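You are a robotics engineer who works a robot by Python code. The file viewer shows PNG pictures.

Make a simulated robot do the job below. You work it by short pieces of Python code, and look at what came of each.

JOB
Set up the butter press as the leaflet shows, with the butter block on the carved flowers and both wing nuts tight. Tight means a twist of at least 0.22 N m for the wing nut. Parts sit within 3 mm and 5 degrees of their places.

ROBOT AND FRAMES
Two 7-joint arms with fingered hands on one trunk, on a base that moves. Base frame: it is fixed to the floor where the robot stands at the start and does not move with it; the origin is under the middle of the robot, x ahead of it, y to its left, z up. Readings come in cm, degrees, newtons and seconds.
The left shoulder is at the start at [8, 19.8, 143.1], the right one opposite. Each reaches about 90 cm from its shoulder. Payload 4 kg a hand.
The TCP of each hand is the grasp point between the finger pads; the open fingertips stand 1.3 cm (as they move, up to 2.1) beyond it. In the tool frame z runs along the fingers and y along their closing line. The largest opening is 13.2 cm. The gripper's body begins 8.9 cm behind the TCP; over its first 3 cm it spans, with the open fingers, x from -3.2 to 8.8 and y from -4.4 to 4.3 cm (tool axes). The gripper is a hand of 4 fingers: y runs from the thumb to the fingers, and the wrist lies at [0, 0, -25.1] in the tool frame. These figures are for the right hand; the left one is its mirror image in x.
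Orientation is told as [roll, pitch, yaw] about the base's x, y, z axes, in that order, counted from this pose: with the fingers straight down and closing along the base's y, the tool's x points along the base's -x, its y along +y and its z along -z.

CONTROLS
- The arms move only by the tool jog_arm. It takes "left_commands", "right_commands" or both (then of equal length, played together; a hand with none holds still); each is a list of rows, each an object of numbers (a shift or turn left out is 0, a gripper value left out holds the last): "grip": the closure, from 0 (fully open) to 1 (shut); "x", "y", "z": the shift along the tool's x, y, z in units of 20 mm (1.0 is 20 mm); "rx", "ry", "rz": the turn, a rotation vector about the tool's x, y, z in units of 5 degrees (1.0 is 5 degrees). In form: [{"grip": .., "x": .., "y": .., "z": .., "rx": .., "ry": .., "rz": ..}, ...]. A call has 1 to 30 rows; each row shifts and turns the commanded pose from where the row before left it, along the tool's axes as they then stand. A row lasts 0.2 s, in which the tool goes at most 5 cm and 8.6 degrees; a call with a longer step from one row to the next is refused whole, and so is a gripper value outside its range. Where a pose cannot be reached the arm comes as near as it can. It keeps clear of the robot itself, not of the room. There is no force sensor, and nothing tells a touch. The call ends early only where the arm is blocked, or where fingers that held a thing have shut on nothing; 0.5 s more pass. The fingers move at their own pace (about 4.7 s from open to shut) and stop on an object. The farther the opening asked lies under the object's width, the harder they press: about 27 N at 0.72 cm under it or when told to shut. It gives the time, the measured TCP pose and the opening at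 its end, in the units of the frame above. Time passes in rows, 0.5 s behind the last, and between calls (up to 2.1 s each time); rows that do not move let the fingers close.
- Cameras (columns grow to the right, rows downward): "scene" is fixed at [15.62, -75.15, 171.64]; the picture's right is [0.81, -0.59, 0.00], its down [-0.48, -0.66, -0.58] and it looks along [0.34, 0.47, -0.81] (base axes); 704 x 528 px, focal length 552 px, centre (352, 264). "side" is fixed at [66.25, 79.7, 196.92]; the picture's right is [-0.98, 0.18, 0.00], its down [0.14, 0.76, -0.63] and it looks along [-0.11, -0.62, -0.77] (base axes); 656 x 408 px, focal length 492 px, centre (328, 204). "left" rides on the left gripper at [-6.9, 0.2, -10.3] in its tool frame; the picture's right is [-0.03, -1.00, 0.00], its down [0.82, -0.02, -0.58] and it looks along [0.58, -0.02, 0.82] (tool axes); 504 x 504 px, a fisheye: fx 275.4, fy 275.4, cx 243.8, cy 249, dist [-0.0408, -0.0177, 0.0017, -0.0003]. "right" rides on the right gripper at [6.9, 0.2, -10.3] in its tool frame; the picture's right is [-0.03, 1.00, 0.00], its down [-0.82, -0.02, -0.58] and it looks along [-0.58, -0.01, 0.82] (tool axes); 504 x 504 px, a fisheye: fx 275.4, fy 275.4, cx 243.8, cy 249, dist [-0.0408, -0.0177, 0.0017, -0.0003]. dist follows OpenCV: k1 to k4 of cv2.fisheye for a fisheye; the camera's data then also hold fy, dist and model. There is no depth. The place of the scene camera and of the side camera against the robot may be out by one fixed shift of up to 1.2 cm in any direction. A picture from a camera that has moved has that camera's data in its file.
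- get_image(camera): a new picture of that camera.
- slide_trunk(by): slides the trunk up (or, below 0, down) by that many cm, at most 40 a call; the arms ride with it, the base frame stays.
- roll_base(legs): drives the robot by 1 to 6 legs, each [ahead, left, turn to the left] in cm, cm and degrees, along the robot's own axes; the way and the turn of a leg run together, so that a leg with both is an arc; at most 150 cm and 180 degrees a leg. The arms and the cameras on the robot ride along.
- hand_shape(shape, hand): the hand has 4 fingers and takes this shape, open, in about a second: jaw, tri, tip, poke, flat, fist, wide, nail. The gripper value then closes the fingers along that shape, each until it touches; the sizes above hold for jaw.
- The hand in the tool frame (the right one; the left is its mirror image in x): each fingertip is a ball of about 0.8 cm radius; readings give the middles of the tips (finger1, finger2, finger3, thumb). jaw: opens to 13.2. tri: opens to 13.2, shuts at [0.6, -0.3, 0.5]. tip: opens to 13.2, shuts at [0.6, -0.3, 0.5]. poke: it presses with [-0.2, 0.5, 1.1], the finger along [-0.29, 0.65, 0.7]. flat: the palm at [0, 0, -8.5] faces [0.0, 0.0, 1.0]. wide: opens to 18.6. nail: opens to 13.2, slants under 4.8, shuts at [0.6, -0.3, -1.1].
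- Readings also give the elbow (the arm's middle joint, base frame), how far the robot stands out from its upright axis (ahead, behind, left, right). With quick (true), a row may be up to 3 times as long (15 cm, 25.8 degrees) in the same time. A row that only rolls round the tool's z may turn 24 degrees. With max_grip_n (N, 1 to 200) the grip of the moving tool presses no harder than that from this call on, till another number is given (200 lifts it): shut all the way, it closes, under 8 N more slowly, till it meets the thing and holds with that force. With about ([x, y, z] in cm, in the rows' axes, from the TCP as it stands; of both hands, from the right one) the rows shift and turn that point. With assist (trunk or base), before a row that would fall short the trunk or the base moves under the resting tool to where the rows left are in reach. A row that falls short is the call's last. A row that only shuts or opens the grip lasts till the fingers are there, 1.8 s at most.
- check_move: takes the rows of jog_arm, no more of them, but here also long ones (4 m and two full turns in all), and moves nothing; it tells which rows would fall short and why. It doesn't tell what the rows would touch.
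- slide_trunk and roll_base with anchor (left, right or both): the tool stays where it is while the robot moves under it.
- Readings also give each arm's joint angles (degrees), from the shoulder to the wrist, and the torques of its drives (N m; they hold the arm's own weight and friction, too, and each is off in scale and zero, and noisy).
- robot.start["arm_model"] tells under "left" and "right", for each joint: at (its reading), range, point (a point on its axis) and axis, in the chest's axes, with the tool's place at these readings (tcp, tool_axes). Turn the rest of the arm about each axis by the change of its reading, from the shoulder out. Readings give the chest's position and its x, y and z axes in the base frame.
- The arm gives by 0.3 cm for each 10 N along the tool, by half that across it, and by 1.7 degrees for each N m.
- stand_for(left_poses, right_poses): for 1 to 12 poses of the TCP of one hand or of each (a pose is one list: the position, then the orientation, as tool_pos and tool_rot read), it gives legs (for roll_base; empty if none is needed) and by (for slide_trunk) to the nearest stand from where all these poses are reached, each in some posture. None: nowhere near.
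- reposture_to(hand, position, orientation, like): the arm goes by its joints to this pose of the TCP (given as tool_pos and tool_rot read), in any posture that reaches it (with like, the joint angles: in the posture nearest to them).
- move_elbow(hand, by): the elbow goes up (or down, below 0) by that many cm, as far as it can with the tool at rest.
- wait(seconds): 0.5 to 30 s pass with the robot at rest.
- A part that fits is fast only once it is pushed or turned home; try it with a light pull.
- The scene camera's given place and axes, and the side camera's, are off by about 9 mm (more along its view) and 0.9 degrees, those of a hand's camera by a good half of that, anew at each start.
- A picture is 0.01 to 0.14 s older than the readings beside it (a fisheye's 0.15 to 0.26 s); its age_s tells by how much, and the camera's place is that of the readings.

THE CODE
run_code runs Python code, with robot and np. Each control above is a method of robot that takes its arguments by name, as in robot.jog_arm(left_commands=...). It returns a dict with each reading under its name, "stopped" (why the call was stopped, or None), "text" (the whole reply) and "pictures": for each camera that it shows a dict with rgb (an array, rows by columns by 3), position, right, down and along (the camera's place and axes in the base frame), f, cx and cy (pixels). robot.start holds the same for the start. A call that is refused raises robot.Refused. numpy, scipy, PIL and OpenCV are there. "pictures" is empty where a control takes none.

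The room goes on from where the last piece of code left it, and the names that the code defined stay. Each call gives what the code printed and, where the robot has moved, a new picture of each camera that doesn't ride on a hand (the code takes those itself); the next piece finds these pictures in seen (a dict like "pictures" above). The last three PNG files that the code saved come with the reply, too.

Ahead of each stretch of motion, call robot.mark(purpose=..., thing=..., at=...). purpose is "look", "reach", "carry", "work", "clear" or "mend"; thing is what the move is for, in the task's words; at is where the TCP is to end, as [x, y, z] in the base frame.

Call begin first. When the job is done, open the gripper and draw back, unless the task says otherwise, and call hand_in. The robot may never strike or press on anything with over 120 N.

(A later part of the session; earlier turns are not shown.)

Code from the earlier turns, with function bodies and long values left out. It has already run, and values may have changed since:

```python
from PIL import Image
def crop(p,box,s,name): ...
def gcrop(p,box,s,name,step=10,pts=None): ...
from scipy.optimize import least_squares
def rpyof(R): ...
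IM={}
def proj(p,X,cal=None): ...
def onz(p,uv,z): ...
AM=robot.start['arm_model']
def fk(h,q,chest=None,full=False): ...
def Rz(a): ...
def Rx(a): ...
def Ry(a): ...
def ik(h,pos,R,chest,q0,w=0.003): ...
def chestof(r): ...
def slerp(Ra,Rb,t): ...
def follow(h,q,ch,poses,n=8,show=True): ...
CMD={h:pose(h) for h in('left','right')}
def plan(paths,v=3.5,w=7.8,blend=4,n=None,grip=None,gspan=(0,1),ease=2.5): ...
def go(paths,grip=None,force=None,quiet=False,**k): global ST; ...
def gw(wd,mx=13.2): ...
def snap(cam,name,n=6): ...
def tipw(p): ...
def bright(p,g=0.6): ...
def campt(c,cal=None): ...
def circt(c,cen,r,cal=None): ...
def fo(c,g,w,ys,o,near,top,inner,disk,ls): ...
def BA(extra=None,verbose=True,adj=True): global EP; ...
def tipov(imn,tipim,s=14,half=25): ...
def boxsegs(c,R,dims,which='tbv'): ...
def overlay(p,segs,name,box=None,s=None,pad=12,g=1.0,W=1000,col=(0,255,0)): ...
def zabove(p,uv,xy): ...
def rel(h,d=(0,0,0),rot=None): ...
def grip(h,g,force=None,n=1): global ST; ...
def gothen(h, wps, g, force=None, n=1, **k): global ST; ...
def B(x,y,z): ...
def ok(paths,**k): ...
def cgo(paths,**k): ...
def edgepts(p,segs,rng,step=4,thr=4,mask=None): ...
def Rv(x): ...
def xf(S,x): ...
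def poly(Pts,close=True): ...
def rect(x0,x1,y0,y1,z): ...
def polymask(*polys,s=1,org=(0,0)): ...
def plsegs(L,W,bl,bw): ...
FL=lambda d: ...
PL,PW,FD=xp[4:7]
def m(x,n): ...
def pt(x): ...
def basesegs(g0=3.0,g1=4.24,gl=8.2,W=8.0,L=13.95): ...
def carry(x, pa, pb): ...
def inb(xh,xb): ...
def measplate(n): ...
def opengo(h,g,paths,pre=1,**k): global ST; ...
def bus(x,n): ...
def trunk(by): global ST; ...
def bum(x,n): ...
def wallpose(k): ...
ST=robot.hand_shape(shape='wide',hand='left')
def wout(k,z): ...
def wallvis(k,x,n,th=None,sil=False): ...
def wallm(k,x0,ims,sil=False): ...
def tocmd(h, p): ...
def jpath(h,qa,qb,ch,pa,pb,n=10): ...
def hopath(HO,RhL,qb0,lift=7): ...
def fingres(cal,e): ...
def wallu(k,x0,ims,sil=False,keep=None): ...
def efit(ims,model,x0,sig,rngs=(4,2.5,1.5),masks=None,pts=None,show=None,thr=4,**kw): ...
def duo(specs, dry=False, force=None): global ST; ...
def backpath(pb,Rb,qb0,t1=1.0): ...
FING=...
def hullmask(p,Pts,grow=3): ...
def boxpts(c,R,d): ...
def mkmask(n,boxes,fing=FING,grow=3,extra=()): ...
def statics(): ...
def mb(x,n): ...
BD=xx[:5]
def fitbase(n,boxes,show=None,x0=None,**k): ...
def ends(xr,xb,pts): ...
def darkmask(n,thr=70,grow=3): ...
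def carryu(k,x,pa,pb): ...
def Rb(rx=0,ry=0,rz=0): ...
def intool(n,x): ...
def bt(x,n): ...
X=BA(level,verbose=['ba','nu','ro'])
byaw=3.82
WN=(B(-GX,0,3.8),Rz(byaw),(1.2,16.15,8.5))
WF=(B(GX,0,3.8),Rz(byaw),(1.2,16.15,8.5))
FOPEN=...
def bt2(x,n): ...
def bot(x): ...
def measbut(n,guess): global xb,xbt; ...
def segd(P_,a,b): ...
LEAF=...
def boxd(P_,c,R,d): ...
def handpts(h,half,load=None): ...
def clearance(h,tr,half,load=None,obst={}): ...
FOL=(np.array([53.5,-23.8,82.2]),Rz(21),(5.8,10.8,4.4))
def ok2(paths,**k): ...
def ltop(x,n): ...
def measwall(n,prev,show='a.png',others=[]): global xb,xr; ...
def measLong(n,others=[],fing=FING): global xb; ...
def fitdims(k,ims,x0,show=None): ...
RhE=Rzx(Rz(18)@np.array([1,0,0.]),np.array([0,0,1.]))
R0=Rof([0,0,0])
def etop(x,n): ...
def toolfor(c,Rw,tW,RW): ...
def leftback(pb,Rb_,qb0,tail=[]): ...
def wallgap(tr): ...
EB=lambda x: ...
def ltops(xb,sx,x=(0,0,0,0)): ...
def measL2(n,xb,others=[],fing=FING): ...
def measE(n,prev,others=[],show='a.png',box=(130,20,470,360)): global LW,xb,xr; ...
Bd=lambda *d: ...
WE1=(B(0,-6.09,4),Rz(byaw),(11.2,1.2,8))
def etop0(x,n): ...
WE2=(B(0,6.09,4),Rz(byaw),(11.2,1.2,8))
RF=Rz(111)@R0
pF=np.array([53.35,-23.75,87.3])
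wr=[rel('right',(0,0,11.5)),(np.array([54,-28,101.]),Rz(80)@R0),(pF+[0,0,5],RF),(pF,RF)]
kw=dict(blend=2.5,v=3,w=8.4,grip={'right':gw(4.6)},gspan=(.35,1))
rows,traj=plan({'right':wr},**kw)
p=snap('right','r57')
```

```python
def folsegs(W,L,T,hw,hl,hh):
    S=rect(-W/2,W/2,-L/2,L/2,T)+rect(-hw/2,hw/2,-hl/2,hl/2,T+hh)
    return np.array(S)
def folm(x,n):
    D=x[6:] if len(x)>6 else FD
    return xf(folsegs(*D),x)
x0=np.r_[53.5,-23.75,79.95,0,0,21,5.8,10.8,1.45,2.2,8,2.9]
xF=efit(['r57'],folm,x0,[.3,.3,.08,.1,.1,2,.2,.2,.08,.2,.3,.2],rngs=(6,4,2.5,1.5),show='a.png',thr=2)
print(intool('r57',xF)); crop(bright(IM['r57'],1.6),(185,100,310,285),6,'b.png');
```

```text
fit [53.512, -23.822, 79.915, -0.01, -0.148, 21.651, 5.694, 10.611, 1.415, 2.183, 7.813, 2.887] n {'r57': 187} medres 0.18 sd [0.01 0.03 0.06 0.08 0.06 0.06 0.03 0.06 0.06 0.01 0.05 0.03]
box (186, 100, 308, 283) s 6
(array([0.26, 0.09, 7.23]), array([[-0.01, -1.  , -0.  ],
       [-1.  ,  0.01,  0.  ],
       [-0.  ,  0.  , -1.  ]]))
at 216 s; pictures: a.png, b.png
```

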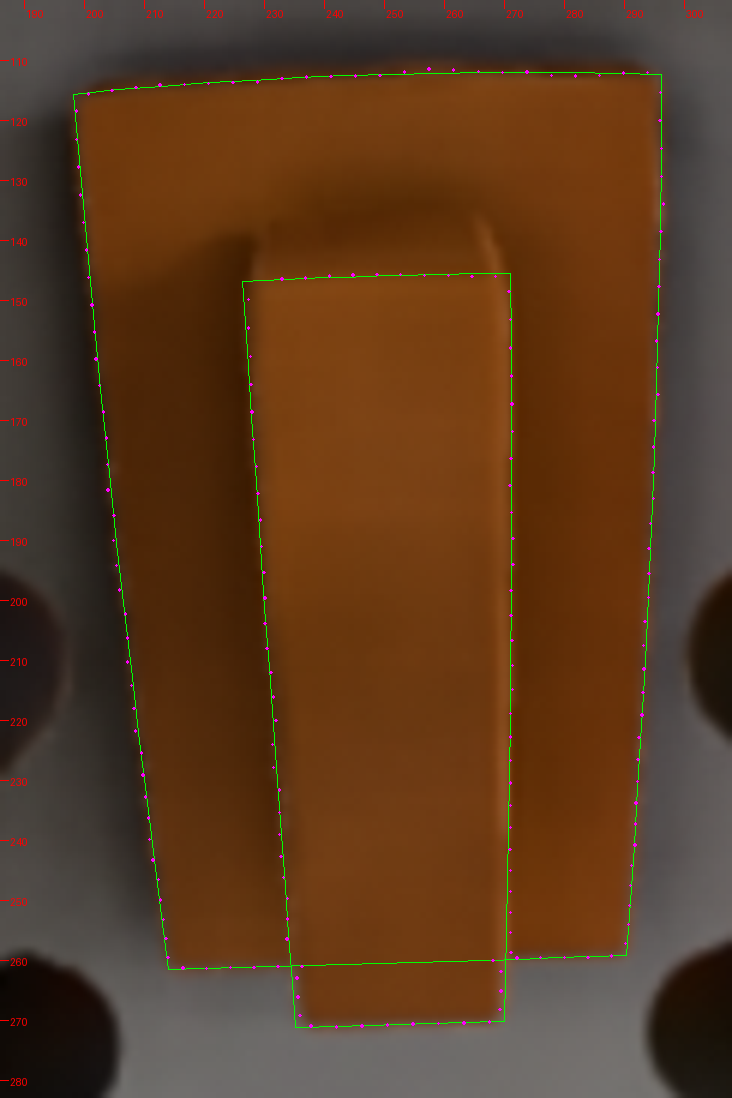

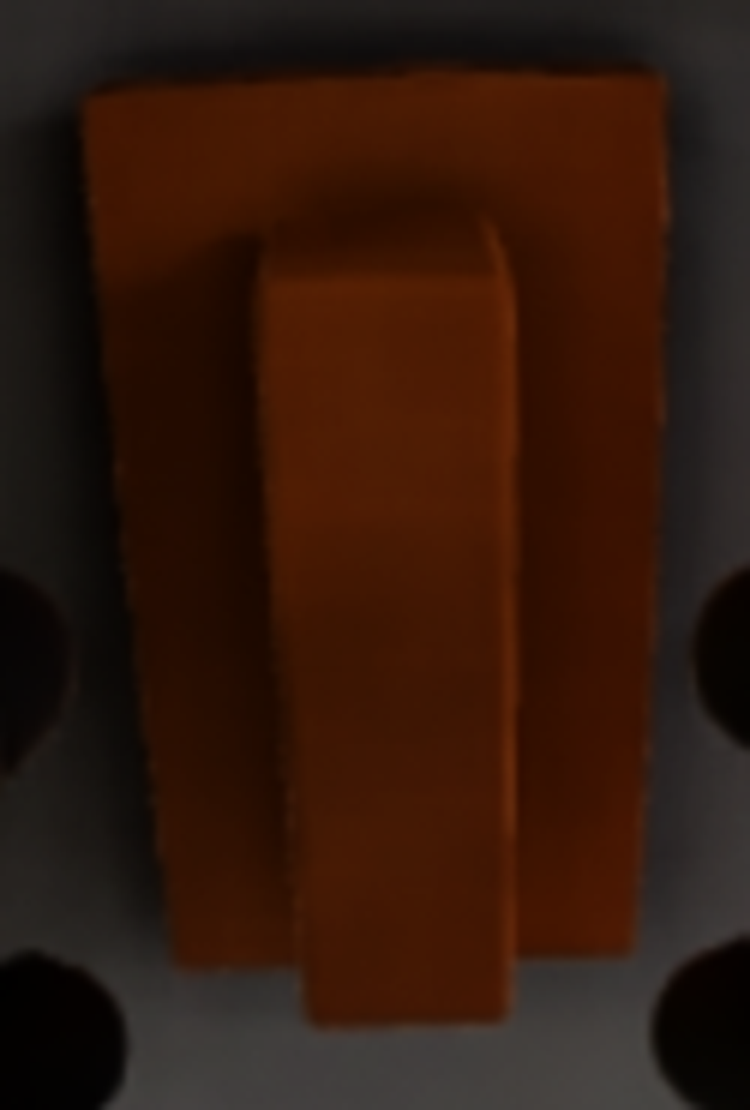

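```python
d=CMD['right'][1]@np.array([.26,.09,3.65])
gothen('right',[rel('right',d,Rz(.8))],1.0,force=18,v=1.3)
p=snap('right','r58')
xF2=efit(['r58'],folm,xF,[.2,.2,.15,.3,.3,1,.05,.1,.05,.05,.1,.05],rngs=(5,4,2.5,1.5),show='a.png',thr=2,masks={'r58':mkmask('r58',[],fing=FING)},box=(150,80,350,360))
print(intool('r58',xF2))
```

```text
right pos [ 53.67 -23.91  83.56] rot [0.2, -0.1, 111.2] err [ 0.31  0.11 -0.09] [ 0.02  0.22 -0.6 ] w 1.58
   q [-33.9, -2.6, 44.3, 41.1, 149.4, 99.8, -17.9] tq [0.48, 10.74, 12.03, 5.52, 0.05, 0.04, 0.15] elb [28.65, -40.67, 116.0]
t 219.4 chest [10.24, -28.23, 143.08] stopped None
   tips [[1.81, 1.87, 0.45], [-1.81, 1.57, 0.52], [-1.85, -1.66, 0.55], [2.01, -1.44, 0.51]]
fit [53.524, -23.764, 80.118, 0.041, 0.106, 18.24, 5.713, 10.655, 1.437, 2.14, 7.883, 2.88] n {'r58': 115} medres 0.17 sd [0.01 0.03 0.06 0.19 0.14 0.09 0.03 0.05 0.04 0.01 0.04 0.02]
box (150, 80, 350, 360) s 3
(array([-0.12,  0.06,  3.41]), array([[ 0.05, -1.  , -0.  ],
       [-1.  , -0.05, -0.  ],
       [ 0.  ,  0.  , -1.  ]]))
at 219 s; pictures: scene, side, a.png
```

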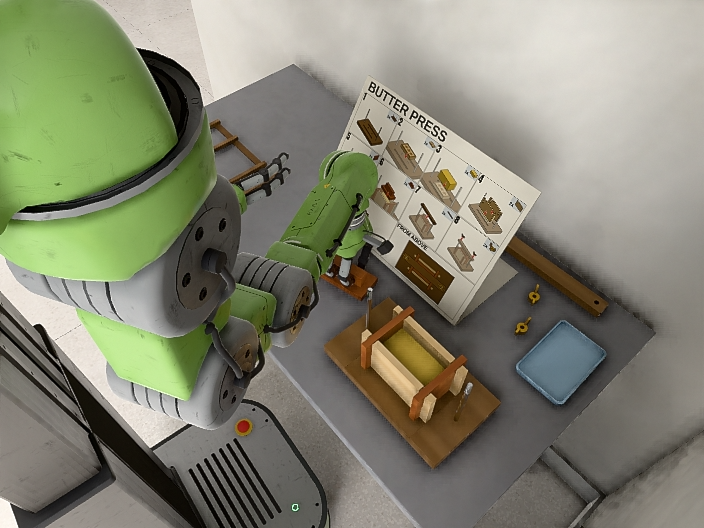

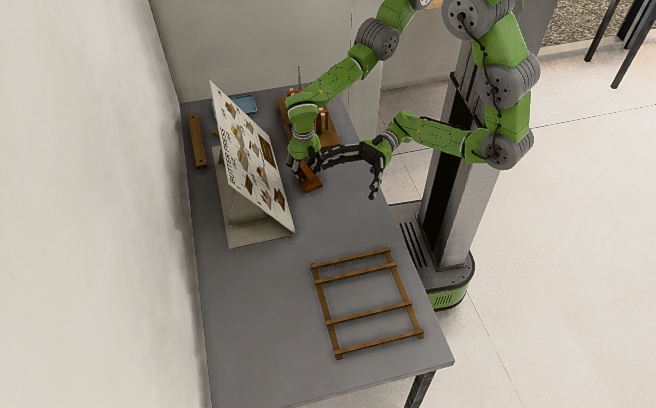

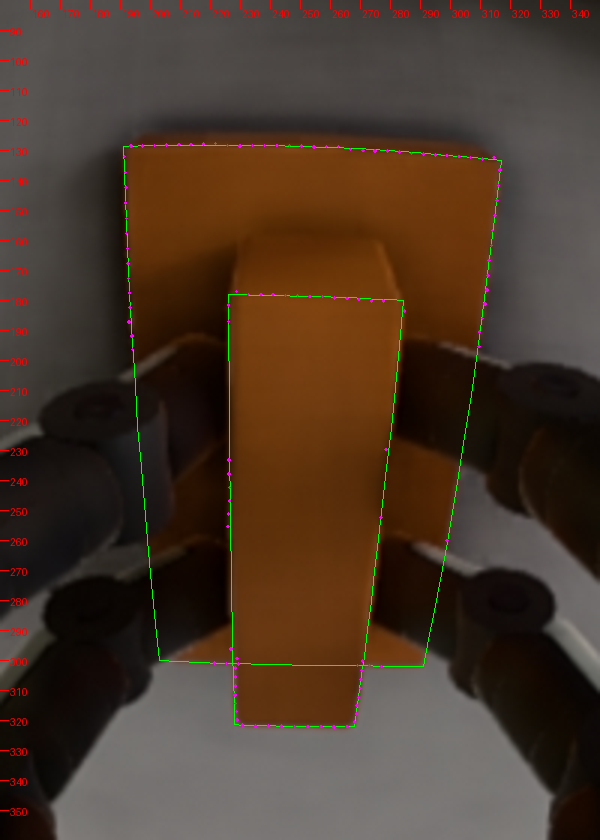

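```python
FD=xF2[6:].copy(); tF,RFo=intool('r58',xF2)
hov=toolfor(B(-.12,0,8.05+.8),Rz(byaw+.3),tF,RFo); print(hov[0],rpyof(hov[1]))
wr=[rel('right',(0,0,8)),(np.array([54,-27,101.5]),slerp(CMD['right'][1],hov[1],.3)),(np.array([51,-44,102]),hov[1]),(hov[0]+[0,0,3],hov[1]),hov]
kw=dict(blend=4,v=3)
rows,traj=plan({'right':wr},**kw)
rods=np.vstack([np.linspace(B(0,s*11,0),B(0,s*11,13.7),30) for s in(1,-1)])
gap=min((boxd(rods,a[0]+a[1]@(tF-[0,0,2.2]),a[1]@RFo,(5.8,10.8,4.4)).min()-.4) for a in traj['right']); print(gap); clearance('right',traj['right'],2.5); assert gap>1.2
robot.mark(purpose='carry',thing='follower',at=[49.2,-47.9,92.2])
cgo({'right':wr},**kw)
p=snap('right','r59')
xF3=efit(['r59'],folm,carry(xF2,'r58','r59'),[.2,.2,.15,1,1,2],rngs=(5,4,2.5,1.5),thr=2,masks={'r59':mkmask('r59',[],fing=FING)})
FB=lambda x:(xf([0,0,2.2],x),Rv(x[3:6]),(5.8,10.8,4.4))
xb=fitbase('r59',[WN,WF,WE1,WE2,FB(xF3)])
print(inb(xF3,xb),intool('r59',xF3)[0])
def boxtop(x,n=None):
    return np.vstack([ltops(x,1),ltops(x,-1)]+[xf(rect(-5.6,5.6,s*6.09-.595,s*6.09+.595,8.0),x) for s in(1,-1)])
overlay(p,np.vstack([xf(basesegs(*BD),xb)[8:],boxtop(xb),folm(xF3,0)]),'a.png',box=(110,10,390,350),s=3.5);
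```

```text
[ 49.13 -48.06  95.01] [-0.01 -0.01 97.12]
1.6015005052077105
{'rodL': 3.8, 'rodR': 7.0, 'leaf': 5.6, 'zmin': 82.9}
17 rows
right pos [ 49.25 -48.1   94.93] rot [0.0, -0.2, 97.1] err [ 0.12 -0.04 -0.08] [ 0.19  0.03 -0.02] w 1.56
   q [0.4, -43.9, 76.6, 66.7, 137.3, 123.4, -50.3] tq [0.78, 3.62, 11.89, 6.29, 0.09, -0.05, 0.2] elb [18.68, -47.92, 118.98]
t 223.3 chest [10.12, -28.37, 142.96] stopped None
fit [49.238, -48.062, 91.525, 2.117, 0.057, 4.28] n {'r59': 114} medres 0.25 sd [0.01 0.01 0.01 0.11 0.16 0.1 ]
fit [49.167, -47.863, 82.663, 0.068, 0.016, 3.866] n {'r59': 112} medres 0.08 sd [0.01 0.01 0.02 0.09 0.1  0.05]
(array([ 0.06, -0.19,  8.86]), array([2.05, 0.04, 0.41])) [0.01 0.06 3.39]
box (110, 10, 390, 350) s 3.5
at 223 s; pictures: scene, side, a.png
```

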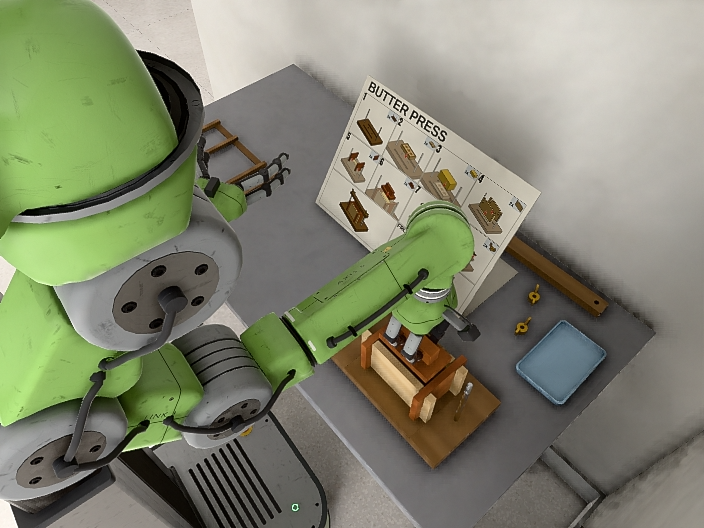

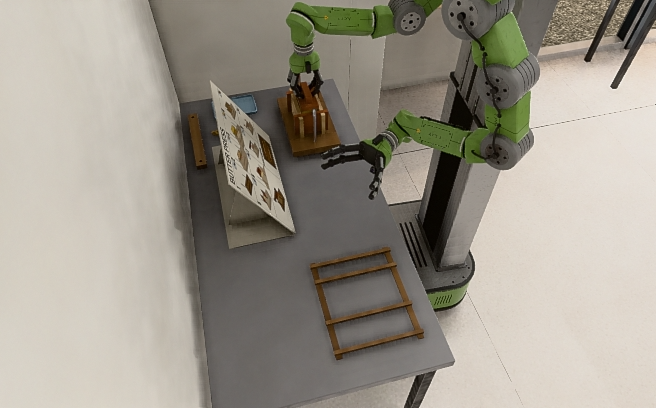

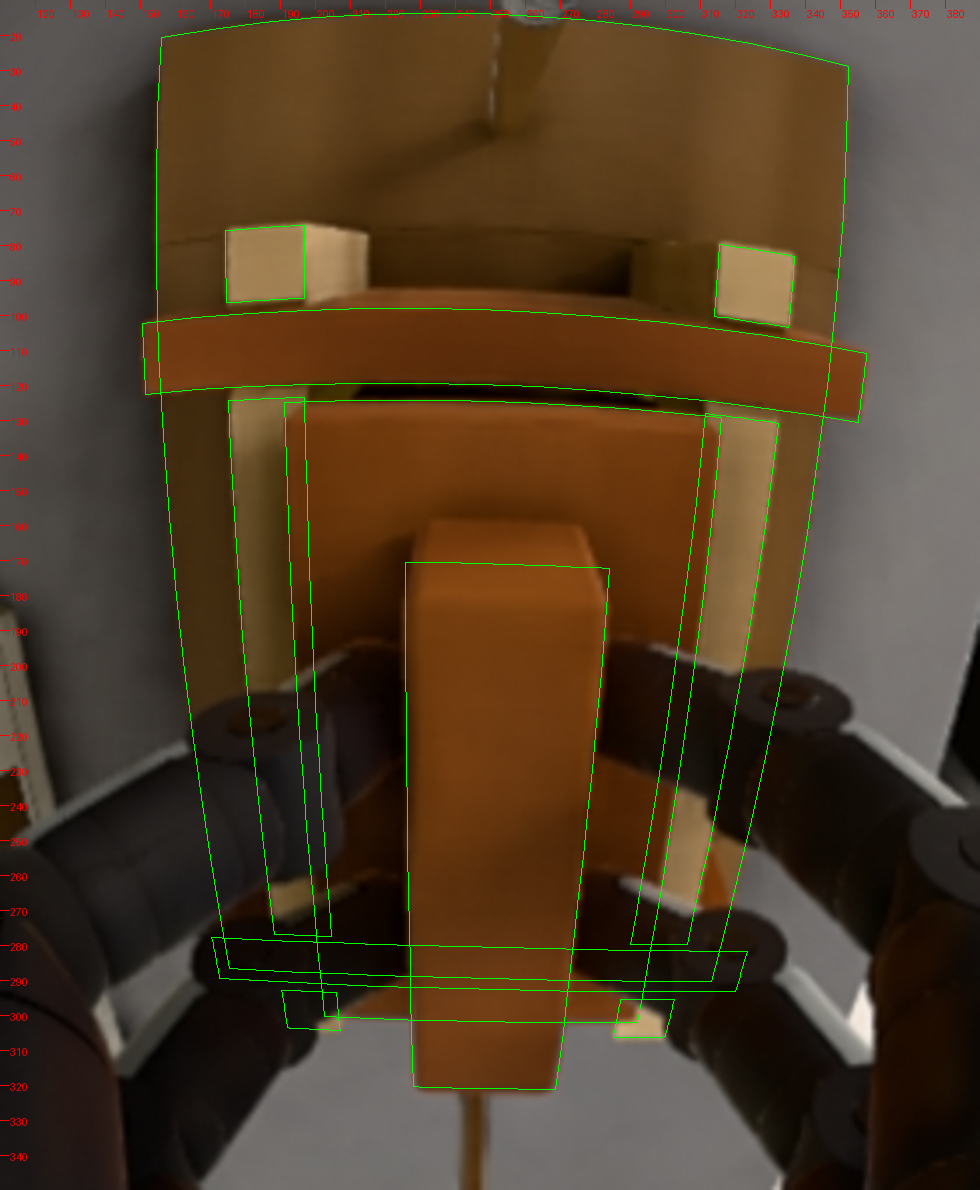

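```python
def folsegs(W,L,T,hw,hl,hh):
    S=rect(-W/2,W/2,-L/2,L/2,T)+rect(-hw/2,hw/2,-hl/2,hl/2,T+hh)+[((-W/2+.2,-L/2,0),(W/2-.2,-L/2,0))]
    return np.array(S)
def measF(n,prev,xp):
    global xb,xt
    x=efit([n],folm,carry(xp,prev,n),[.1,.1,.1,.5,.5,1],rngs=(2,1.5,1.5),thr=1.5,masks={n:mkmask(n,[],fing=FING)},show='b.png')
    xb=fitbase(n,[WN,WF,WE1,WE2,FB(x)])
    xt=efit([n],boxtop,xb,[.15,.15,.1,.1,.1,.4],rngs=(2.5,1.5,1.5),masks={n:mkmask(n,[FB(x)],fing=FING)})
    print('vs base',inb(x,xb),'vs rim',inb(x,xt),'in tool',intool(n,x)[0])
    return x
xF3=measF('r59','r58',xF2)
```

```text
fit [49.212, -47.886, 91.447, 0.819, 0.231, 4.467] n {'r59': 133} medres 0.22 sd [0.01 0.01 0.01 0.09 0.15 0.09]
box (179, 112, 327, 334) s 4
fit [49.167, -47.863, 82.663, 0.068, 0.016, 3.866] n {'r59': 112} medres 0.08 sd [0.01 0.01 0.02 0.09 0.1  0.05]
fit [49.137, -47.882, 82.685, 0.072, -0.0, 4.074] n {'r59': 142} medres 0.23 sd [0.01 0.01 0.02 0.08 0.08 0.05]
vs base (array([ 0.04, -0.02,  8.78]), array([0.75, 0.22, 0.6 ])) vs rim (array([0.07, 0.  , 8.76]), array([0.75, 0.23, 0.39])) in tool [-0.17  0.07  3.47]
at 223 s; pictures: b.png
```

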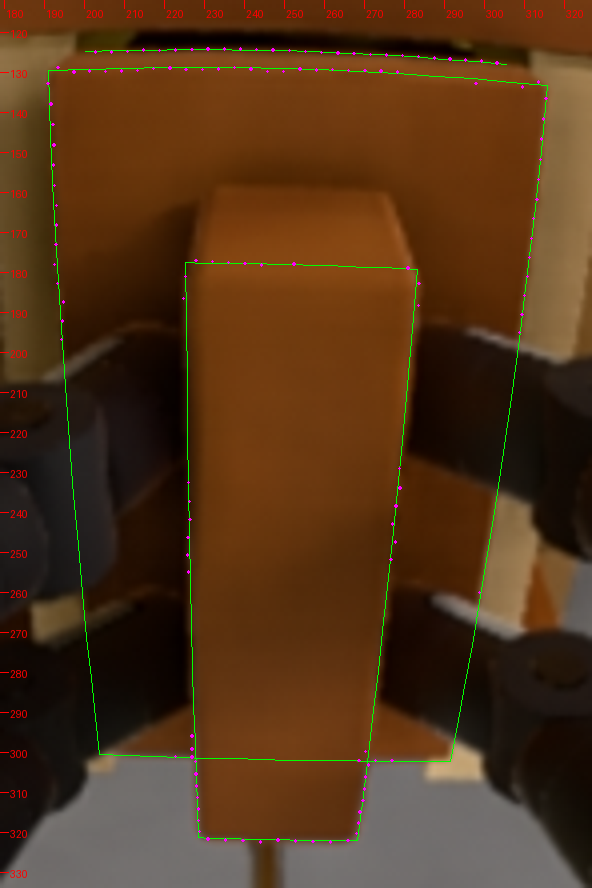

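```python
go({'right':[rel('right',Bd(-.07,-.01,-.45),Rz(-.5)),rel('right',Bd(-.08,-.02,-2.55),Rz(-.5))]},v=.4,blend=.1)
xF4=measF('r60','r59',xF3) if snap('right','r60') is not None else None
crop(IM['r60'],(110,10,390,350),3.3,'a.png');
```

```text
9 rows
right pos [ 49.26 -48.    92.29] rot [-0.1, -0.2, 96.6] err [ 0.2   0.08 -0.17] [ 0.2  -0.07 -0.02] w 1.56
   q [0.2, -41.8, 71.8, 66.2, 140.1, 118.6, -46.8] tq [0.4, 3.38, 11.15, 5.27, 0.08, 0.16, 0.14] elb [18.45, -47.89, 117.46]
t 225.9 chest [10.11, -28.37, 142.96] stopped None
fit [49.094, -47.821, 88.688, 1.296, -0.174, 4.111] n {'r60': 134} medres 0.33 sd [0.01 0.01 0.01 0.09 0.17 0.11]
box (178, 114, 326, 334) s 5
fit [49.123, -47.975, 82.653, 0.054, 0.02, 3.841] n {'r60': 120} medres 0.07 sd [0.01 0.01 0.02 0.08 0.1  0.05]
fit [49.115, -47.972, 82.664, 0.072, 0.0, 4.039] n {'r60': 181} medres 0.16 sd [0.01 0.01 0.01 0.07 0.08 0.04]
vs base (array([-0.02,  0.16,  6.03]), array([ 1.24, -0.19,  0.27])) vs rim (array([-0.01,  0.16,  6.02]), array([ 1.22, -0.17,  0.07])) in tool [-0.26  0.02  3.53]
at 226 s; pictures: scene, side, b.png, a.png
```

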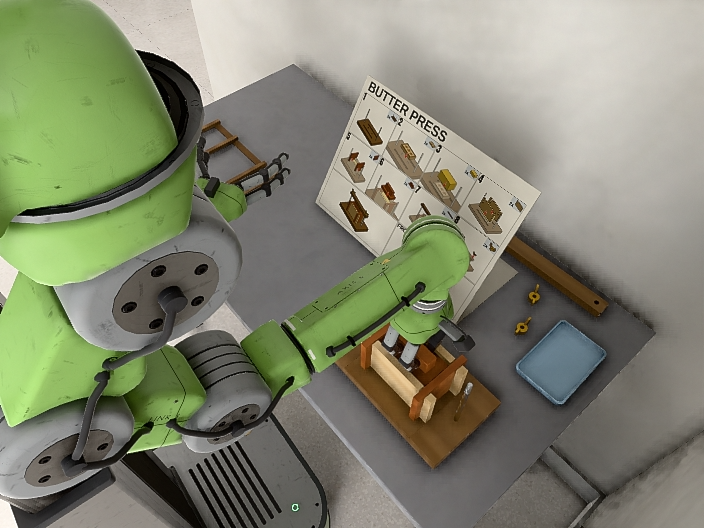

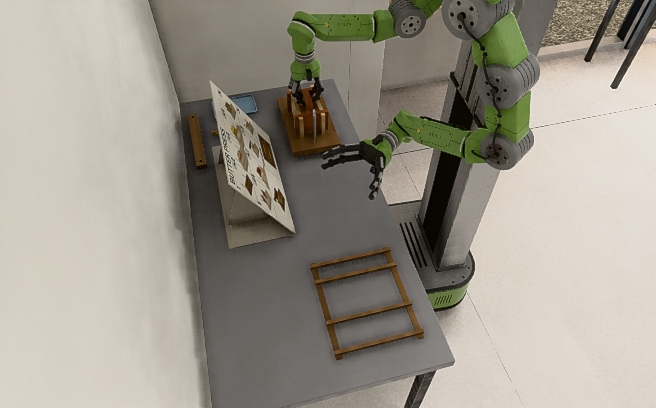

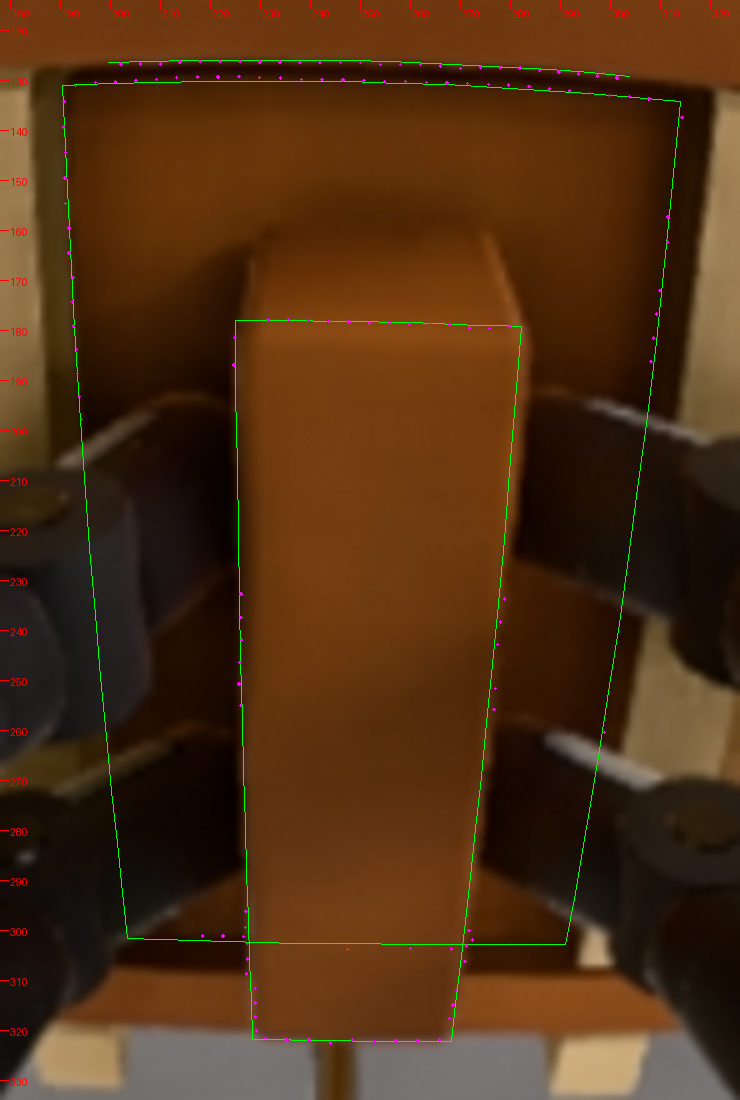

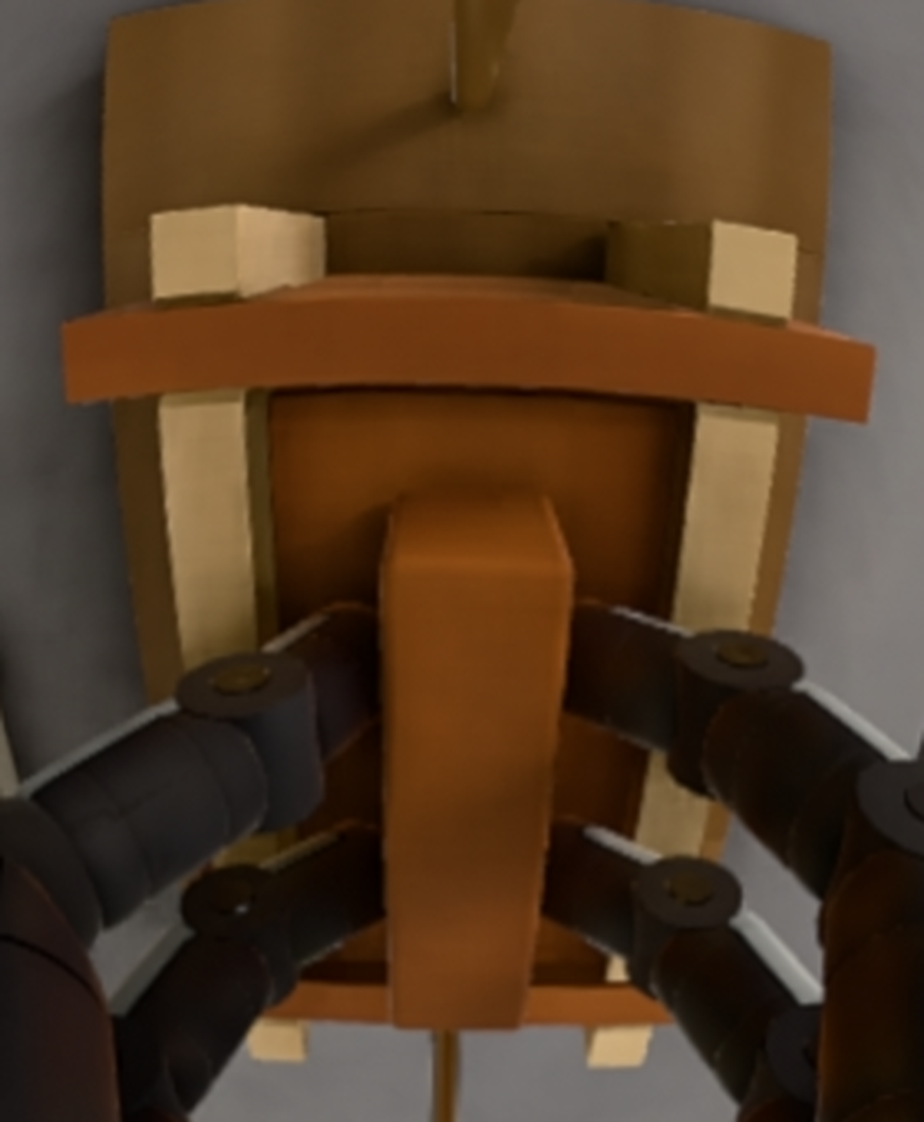

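```python
print(ST['stands out'],ST['robot x, y, heading'],ST['trunk travel left (down, up)'],AM['right']['range'])
ch0=chestof(ST); q0=np.array(ST['right_joint angles'])
barL_=np.array([85.82,-36.15]); barR_=np.array([88.08,-57.93]); bmid=(barL_+barR_)/2; bdir=(barL_-barR_)/np.linalg.norm(barL_-barR_); ayB=np.degrees(np.arctan2(bdir[1],bdir[0]))-90; print(bmid,ayB)
def Rbar(lean,side=0): return Rz(ayB)@Ry(-lean)@Rx(side)@Rz(90)@R0
print(Rbar(8)[:,2],Rbar(8,10)[:,2])
T={'bar8':(np.r_[bmid-4*bdir,81.4],Rbar(8)),'bar15':(np.r_[bmid-4*bdir,81.4],Rbar(15)),'n1':(np.array([80.1,-49.5,81.2]),Rz(25)@R0),'n2':(np.array([72.95,-52.9,81.2]),R0),
   'barH':(B(0,-4,17),Rz(byaw)@Ry(-8)@Rz(90)@R0),'rL':(B(0,11,18),R0),'rR':(B(0,-11,18),R0),'rL2':(B(0,11,13),R0),'rR2':(B(0,-11,13),R0)}
for dx in(8,10,12,14):
  for dz in(0,-4,-8):
    ch=(ch0[0]+[dx,-3,dz],ch0[1]); out=[]
    for k,(p_,R_) in T.items():
        q,e=ik('right',p_,R_,ch,q0); q,e=ik('right',p_,R_,ch,q); out.append(f"{k}:{e:.1f}({q[3]:.0f},{q[5]:.0f})")
    print(dx,dz,' '.join(out))
```

```text
[45.2, 27.5, 40.0, 29.4] [9.88, -28.3, 0.1] [-84.0, 0.0] [[-107.0, 107.0], [-66.0, 124.0], [-26.0, 95.0], [2.0, 147.0], [-164.0, 164.0], [-164.0, 164.0], [-172.0, 172.0]]
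[ 86.95 -47.04] 5.924090918795159
[ 0.14  0.01 -0.99] [ 0.12  0.19 -0.98]
8 0 bar8:3.3(20,62) bar15:1.9(26,59) n1:0.6(19,73) n2:0.0(36,92) barH:0.0(101,121) rL:0.0(97,156) rR:0.0(91,144) rL2:0.0(93,137) rR2:0.0(89,131)
8 -4 bar8:1.6(19,67) bar15:0.0(27,67) n1:0.0(26,89) n2:0.0(41,102) barH:0.0(105,133) rL:0.0(92,164) rR:0.0(90,152) rL2:0.0(97,152) rR2:0.0(91,142)
8 -8 bar8:0.0(19,74) bar15:0.0(27,77) n1:0.0(30,100) n2:0.0(45,111) barH:0.0(107,146) rL:0.0(84,164) rR:0.0(87,161) rL2:0.0(94,164) rR2:0.0(90,151)
10 0 bar8:1.9(20,63) bar15:0.7(32,63) n1:0.0(24,82) n2:0.0(40,95) barH:0.0(108,123) rL:0.0(101,156) rR:0.0(96,143) rL2:0.0(97,137) rR2:0.0(93,130)
10 -4 bar8:0.1(19,69) bar15:0.0(27,72) n1:0.0(30,94) n2:0.0(45,104) barH:0.0(112,135) rL:0.0(96,164) rR:0.0(95,152) rL2:0.0(101,152) rR2:0.0(96,141)
10 -8 bar8:0.0(25,85) bar15:0.0(31,81) n1:0.0(34,104) n2:0.0(48,113) barH:0.0(115,150) rL:0.0(89,164) rR:0.3(94,164) rL2:0.0(98,164) rR2:0.0(95,150)
12 0 bar8:0.5(19,63) bar15:0.0(31,67) n1:0.0(29,87) n2:0.0(43,96) barH:0.0(115,123) rL:0.0(106,157) rR:0.0(101,142) rL2:0.0(101,136) rR2:0.0(97,129)
12 -4 bar8:0.0(25,79) bar15:0.0(31,75) n1:0.0(34,98) n2:0.0(48,105) barH:0.0(119,136) rL:0.0(100,164) rR:0.0(100,151) rL2:0.0(105,152) rR2:0.0(100,140)
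12 -8 bar8:0.0(29,90) bar15:0.0(35,84) n1:0.0(38,107) n2:0.0(52,114) barH:0.0(122,152) rL:0.4(95,164) rR:1.2(102,164) rL2:0.0(102,164) rR2:0.0(100,149)
14 0 bar8:0.0(24,72) bar15:0.0(30,69) n1:0.0(33,91) n2:0.0(47,98) barH:0.0(122,123) rL:0.0(110,157) rR:0.0(105,141) rL2:0.0(104,136) rR2:0.0(101,127)
14 -4 bar8:0.0(29,84) bar15:0.0(35,78) n1:0.0(38,100) n2:0.0(51,107) barH:0.0(126,137) rL:0.0(105,164) rR:0.0(107,155) rL2:0.0(109,152) rR2:0.0(105,138)
14 -8 bar8:0.0(33,93) bar15:0.0(38,87) n1:0.0(42,109) n2:0.0(55,116) barH:0.0(129,154) rL:1.1(102,164) rR:1.8(110,164) rL2:0.0(107,164) rR2:0.0(107,150)
at 226 s; pictures: none, as the robot has not moved
```

```python
ps=snap('scene','s13',6)
gcrop(ps,(480,220,704,528),4,'a.png',step=20)
print([k for k in IM]); print({k:np.round(v,1).tolist() for k,v in X.items()})
pd=snap('side','d11',6); gcrop(pd,(150,60,360,260),5,'b.png',step=20);
```

```text
['scene0', 'side0', 'left0', 'right0', 'r1', 'l1', 's1', 'd1', 'r2', 'r3', 'r4', 'r5', 'r6', 's2', 'd2', 'r7', 'r8', 'r9', 'l2', 'r10', 'r11', 's3', 'r12', 'r13', 'l3', 's4', 'l4', 'l5', 'l6', 'r14', 'd5', 'r15', 'l7', 'r16', 'l8', 'l9', 'r17', 'r18', 's6', 'r19', 'r20', 's7', 'r21', 'l10', 'l11', 'r22', 'l12', 'l13', 'r23', 'l14', 'r24', 'r25', 'r26', 'r27', 'r28', 'l15', 'l16', 'r29', 's8', 'd8', 'r30', 'r31', 'r32', 'r33', 'l17', 'l18', 'l19', 'r34', 'r35', 'l20', 'r36', 'r37', 'r38', 'r39', 's9', 'd9', 'r40', 'r41', 's10', 'l21', 'r42', 's11', 'l22', 's12', 'd10', 'l23', 'l24', 'r43', 'l25', 'r44', 'l26', 'l27', 'r45', 'r46', 'r47', 'r48', 'r49', 'l28', 'l29', 'r50', 'l30', 'r51', 'r52', 'l31', 'r53', 'r54', 'r55', 'r56', 'r57', 'r58', 'r59', 'r60', 's13']
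{'bFL': [56.2, -33.4, 82.7], 'bNL': [40.3, -34.5, 82.7], 'bFR': [58.1, -61.3, 82.7], 'bNR': [42.2, -62.2, 82.8], 'rodLb': [48.5, -37.0, 82.8], 'rodLt': [48.5, -36.9, 96.4], 'rodRb': [50.0, -58.9, 82.8], 'rodRt': [49.9, -58.8, 96.6], 'pinL': [48.9, -44.4, 83.1], 'pinR': [49.5, -51.4, 83.1], 'gFLf': [52.8, -39.5, 82.8], 'gFLn': [51.6, -39.6, 82.8], 'gFRf': [54.0, -55.8, 82.7], 'gFRn': [52.7, -55.9, 82.7], 'gNLf': [45.7, -40.0, 82.7], 'gNLn': [44.4, -40.1, 82.8], 'gNRf': [46.8, -56.3, 82.7], 'gNRn': [45.5, -56.4, 82.8], 'foNL': [48.9, -19.8, 81.4], 'foNR': [52.9, -29.7, 81.4], 'foFR': [58.2, -27.7, 81.5], 'fhNL': [51.1, -20.5, 84.3], 'fhNR': [54.0, -27.8, 84.3], 'fhFR': [55.9, -27.1, 84.4], 'barR': [88.1, -57.9, 81.7], 'plFR': [46.1, -24.5, 81.6], 'leafR': [63.1, -44.9, 80.5], 'flN': [37.4, -24.0, 81.6], 'flM': [40.1, -23.2, 81.6], 'flF': [42.8, -22.5, 81.6], 'plNR': [35.8, -27.5, 81.6], 'plFL': [44.5, -19.0, 81.6], 'plNL': [34.2, -21.9, 81.6], 'bFLb': [56.2, -33.4, 80.5], 'foFL': [54.2, -17.7, 81.3], 'fhFL': [53.0, -19.7, 84.3], 'E1FL': [55.4, 17.0, 82.6], 'E1FR': [56.2, 5.9, 82.6], 'E1NR': [48.3, 5.3, 82.6], 'E1NL': [47.4, 16.4, 82.6], 'E1s1': [51.5, 15.4, 82.6], 'E1s2': [51.6, 14.1, 82.6], 'E1s3': [52.1, 8.2, 82.6], 'E1s4': [52.1, 6.9, 82.6], 'E2FL': [44.2, 16.2, 82.6], 'E2FR': [45.0, 5.1, 82.6], 'E2NR': [37.1, 4.6, 82.6], 'E2s3': [40.9, 7.4, 82.6], 'E2s4': [41.0, 6.1, 82.6], 'L1FR': [55.1, 21.8, 82.6], 'L1NR': [46.6, 21.2, 82.6], 'L1s3': [50.4, 24.1, 82.6], 'L1s4': [50.5, 22.8, 82.6], 'L2FR': [44.0, 21.0, 82.6], 'L2s3': [39.3, 23.3, 82.6], 'L2s4': [39.3, 22.0, 82.6], 'leafL': [60.0, -2.9, 80.4], 'L1FL': [54.0, 37.9, 82.6], 'L1NL': [45.5, 37.3, 82.6], 'L1s1': [49.6, 36.2, 82.6], 'L1s2': [49.7, 35.0, 82.6], 'L2FL': [42.7, 37.1, 82.6], 'L2NL': [34.3, 36.5, 82.6], 'L2NR': [35.5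, 20.4, 82.6], 'L2s1': [38.4, 35.4, 82.6], 'L2s2': [38.5, 34.2, 82.6], 'E2NL': [36.3, 15.6, 82.6], 'E2s1': [40.4, 14.6, 82.6], 'E2s2': [40.5, 13.4, 82.6], 'leafTL': [75.1, -1.8, 106.4], 'leafTR': [78.2, -43.6, 106.5], 'barL': [85.8, -36.1, 81.7], 'bNLb': [40.3, -34.5, 80.5], 'foNLb': [48.9, -19.8, 80.0], 'nut2': [72.9, -52.9, 80.9], 'nut1': [80.1, -49.5, 80.8], 'f1': [49.4, -50.7, 84.3], 'f2': [49.2, -47.9, 84.2], 'f3': [49.0, -45.1, 84.2], 'foot': [82.5, -43.3, 79.8]}
at 226 s; pictures: a.png, b.png
```

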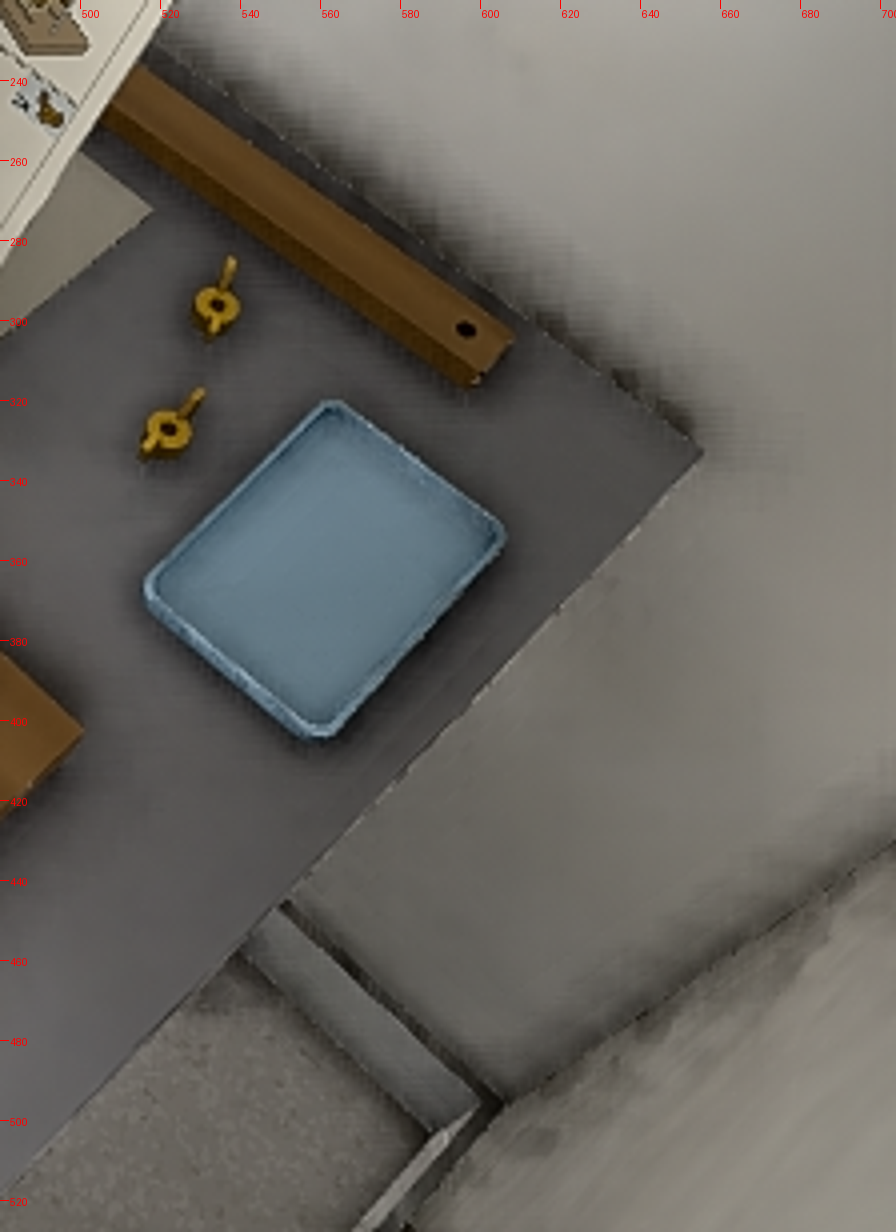

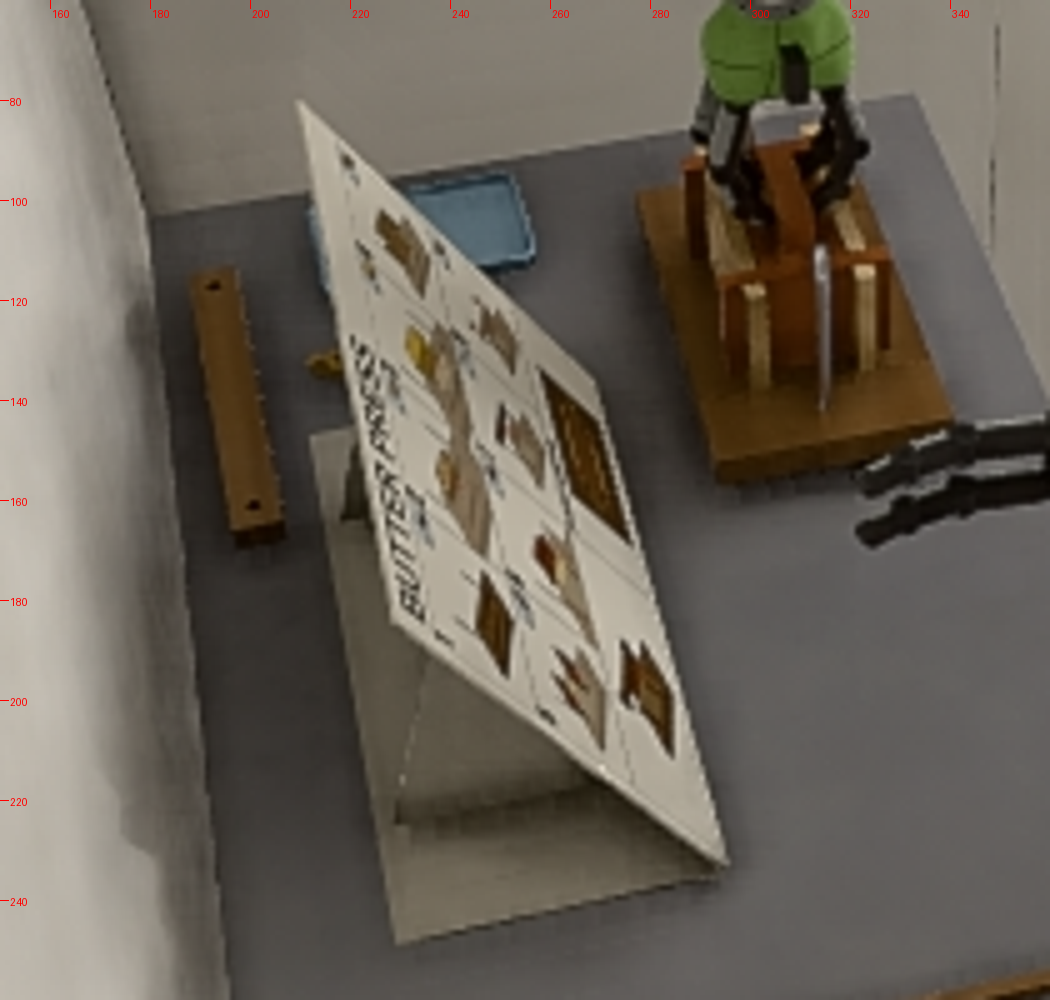

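```python
ps=IM['s13']; pd=IM['d11']
for u in[(541,458),(587.5,502.5)]: print('skirt floor',np.ravel(onz(ps,u,0)))
for u in[(520,232),(656,333),(295,65)]: print('table edge',np.ravel(onz(ps,u,79.95)))
for u in[(180,103),(196,260)]: print('table edge side',np.ravel(onz(pd,u,79.95)))
def f(x):
    return np.r_[(proj(ps,[[x[0],x[1],x[2]]])-[606,496]).ravel(),(proj(ps,[[x[0],x[1],x[3]]])-[704,430.5]).ravel(),(proj(pd,[[x[0],x[1],x[4]]])-[165,60]).ravel(),(proj(pd,[[x[0],x[1],x[5]]])-[179.7,102]).ravel()]
s=least_squares(f,[96,-91,10,60,90,60]); print('corner',s.x,s.fun.round(1))
print('skirt top at wall',np.ravel(onz(ps,(551,445),s.x[2])))
# hand half-width from the side picture (bar-like closing direction)
for u in[(288.5,86),(324,89)]: 
    print(np.ravel(onz(pd,u,92.3+5.0)))
for u in[(290.5,70),(320.5,68)]: 
    print(np.ravel(onz(pd,u,92.3+14.0)))
```

```text
skirt floor [ 94.06 -68.31   0.  ]
skirt floor [ 95.21 -85.24   0.  ]
table edge [ 90.72 -36.13  79.95]
table edge [ 92.98 -68.75  79.95]
table edge [85.16 43.89 79.95]
table edge side [ 92.79 -68.65  79.95]
table edge side [88.36  0.33 79.95]
corner [ 96.5  -86.81   9.12  62.07  86.37  66.2 ] [ 0.3  0.4 -0.2 -0.3  0.9 -0.3 -1.   0.3]
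skirt top at wall [ 95.16 -67.88   9.12]
[ 54.82 -48.53  97.3 ]
[ 43.99 -44.95  97.3 ]
[ 54.23 -44.27 106.3 ]
[ 45.24 -43.59 106.3 ]
at 226 s; pictures: none, as the robot has not moved
```

```python
def wallx(y): return 95.16+(96.5-95.16)*(y+67.9)/(-86.8+67.9)
ch=(ch0[0]+[15,0,0],ch0[1])
def armclear(poses,ch,q,half=4):
    for p_,R_ in poses:
        q,e=ik('right',p_,R_,ch,q); pts=fk('right',q,ch,True)[2]
        chain=np.vstack([np.linspace(pts[i],pts[i+1],12) for i in range(3,6)]+[np.linspace(pts[6],p_-R_[:,2]*9,15)])
        dl=np.linalg.norm(chain[:,None]-LEAF[None],axis=2).min(1)
        H=p_+np.vstack([handpts('right',half),[(x,y,-5) for x in(-2.9,2.9) for y in(-6,6)]])@R_.T
        print(p_.round(1),'q',q.round(),'e',round(e,2),'axis-leaf',dl.min().round(1),'at',chain[dl.argmin()].round(),'hand-leaf',np.linalg.norm(H[:,None]-LEAF[None],axis=2).min().round(1),'wall',(wallx(H[:,1])-H[:,0]).min().round(1))
    print(pts.round(1))
RB=Rbar(6); pB=np.r_[bmid-4.2*bdir,81.65]
armclear([(np.array([64,-53,100.]),Rz(96)@R0),(np.array([73,-53.5,96.]),RB),(np.array([81,-53,92.]),RB),(pB-RB[:,2]*4.5,RB),(pB,RB)],ch,q0)
print(LEAF.shape,LEAF.min(0),LEAF.max(0))
follow('left',np.array(ST['left_joint angles']),ch0,[(np.array([40,8,104.]),Rz(38)@RhE)]);
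```

```text
[ 64. -53. 100.] q [  9. -48.  88.  64. 132. 131. -63.] e 0.0 axis-leaf 16.3 at [ 64. -53. 109.] hand-leaf 7.7 wall 24.0
[ 73.  -53.5  96. ] q [  9. -26.  72.  54. 143. 116. -53.] e 0.0 axis-leaf 10.8 at [ 72. -54. 105.] hand-leaf 5.9 wall 15.6
[ 81. -53.  92.] q [  7.  -2.  54.  40. 148. 106. -46.] e 0.0 axis-leaf 9.6 at [ 79. -53. 107.] hand-leaf 4.5 wall 7.6
[ 86.9 -51.3  86.1] q [  4.  23.  29.  27. 156.  88. -36.] e 0.0 axis-leaf 9.4 at [ 79. -51. 112.] hand-leaf 6.8 wall 1.5
[ 87.4 -51.2  81.6] q [  4.  36.  12.  21. 160.  75. -31.] e 0.0 axis-leaf 7.9 at [ 79. -51. 109.] hand-leaf 9.0 wall 1.0
[[ 32.9 -47.9 153. ]
 [ 32.9 -47.9 143. ]
 [ 42.7 -48.6 129.4]
 [ 57.6 -49.6 120.9]
 [ 65.4 -50.2 114. ]
 [ 84.8 -51.5 106.6]
 [ 85.5 -51.4  99.7]]
(1440, 3) [ 59.96 -44.91  80.37] [ 78.18  -1.83 106.51]
left [ 40.   8. 104.] [124.  90.   0.] q [-28. -47.  12. 110.  57. 102. 164.] err 0.0 0.0 elbow [  1.   1. 116.]
at 226 s; pictures: none, as the robot has not moved
```

```python
gothen('right',[rel('right',Bd(0,-.03,-.12))],gw(4.1),v=.2)
robot.mark(purpose='clear',thing='follower',at=[51,-53,100])
cgo({'right':[rel('right',(0,0,5.5)),(np.array([51,-53,100.]),Rz(96)@R0)],'left':[(np.array([41,7,104.]),Rz(38)@RhE)]},blend=2,v=2.5)
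p=snap('right','r61')
FBX=(B(0,0,8.3),Rz(byaw),(5.8,10.8,4.4))
xb=fitbase('r61',[WN,WF,WE1,WE2,FBX],fing=FOPEN)
xF5=efit(['r61'],lambda x,n:folm(x,n)[:8],np.r_[xf([0,0,6.05],xb),xb[3:]],[.1,.1,.1,.3,.3,1],rngs=(2.5,1.5,1.5),thr=1.5,masks={'r61':mkmask('r61',[],fing=FOPEN)},show='a.png',box=(150,90,350,330)); print(inb(xF5,xb))
```

```text
right pos [ 49.14 -48.13  92.17] rot [0.0, -0.3, 96.6] err [ 0.08 -0.02 -0.17] [ 0.29  0.04 -0.02] w 4.0
   q [0.4, -41.7, 71.6, 66.1, 140.2, 118.4, -46.8] tq [0.45, 3.61, 11.43, 5.39, -0.02, 0.07, 0.18] elb [18.45, -47.89, 117.46]
t 227.8 chest [10.09, -28.37, 142.96] stopped None
   tips [[1.88, 2.86, 0.48], [-1.82, 2.85, 0.49], [-1.86, -2.86, 0.46], [1.83, -2.74, 0.45]]
7 rows
right pos [ 51.13 -52.9   99.73] rot [0.1, -0.1, 95.6] err [ 0.13  0.1  -0.27] [ 0.09  0.11 -0.4 ] w 4.15
   q [8.7, -38.1, 78.0, 67.4, 128.3, 137.0, -65.9] tq [-0.16, 3.88, 11.84, 5.46, -0.05, -0.03, 0.21] elb [21.27, -48.25, 119.4]
left pos [ 41.15   7.02 104.09] rot [111.5, 89.8, -12.3] err [0.15 0.02 0.09] [-0.04 -0.2   0.2 ] w 13.75
   q [-30.3, -46.5, 14.6, 107.0, 56.1, 104.5, 162.3] tq [-0.14, -2.04, 4.67, 6.49, -1.24, -0.13, -0.14] elb [2.43, 0.72, 115.14]
t 230.0 chest [9.96, -28.22, 142.97] stopped None
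fit [49.225, -47.97, 82.65, 0.022, -0.003, 3.847] n {'r61': 111} medres 0.09 sd [0.01 0.01 0.03 0.09 0.1  0.05]
fit [49.213, -47.983, 88.81, 0.027, -0.529, 3.207] n {'r61': 78} medres 0.29 sd [0.02 0.02 0.04 0.15 0.19 0.17]
box (150, 90, 350, 330) s 4
(array([-0.01, -0.01,  6.16]), array([ 0.  , -0.53, -0.64]))
at 230 s; pictures: scene, side, a.png
```

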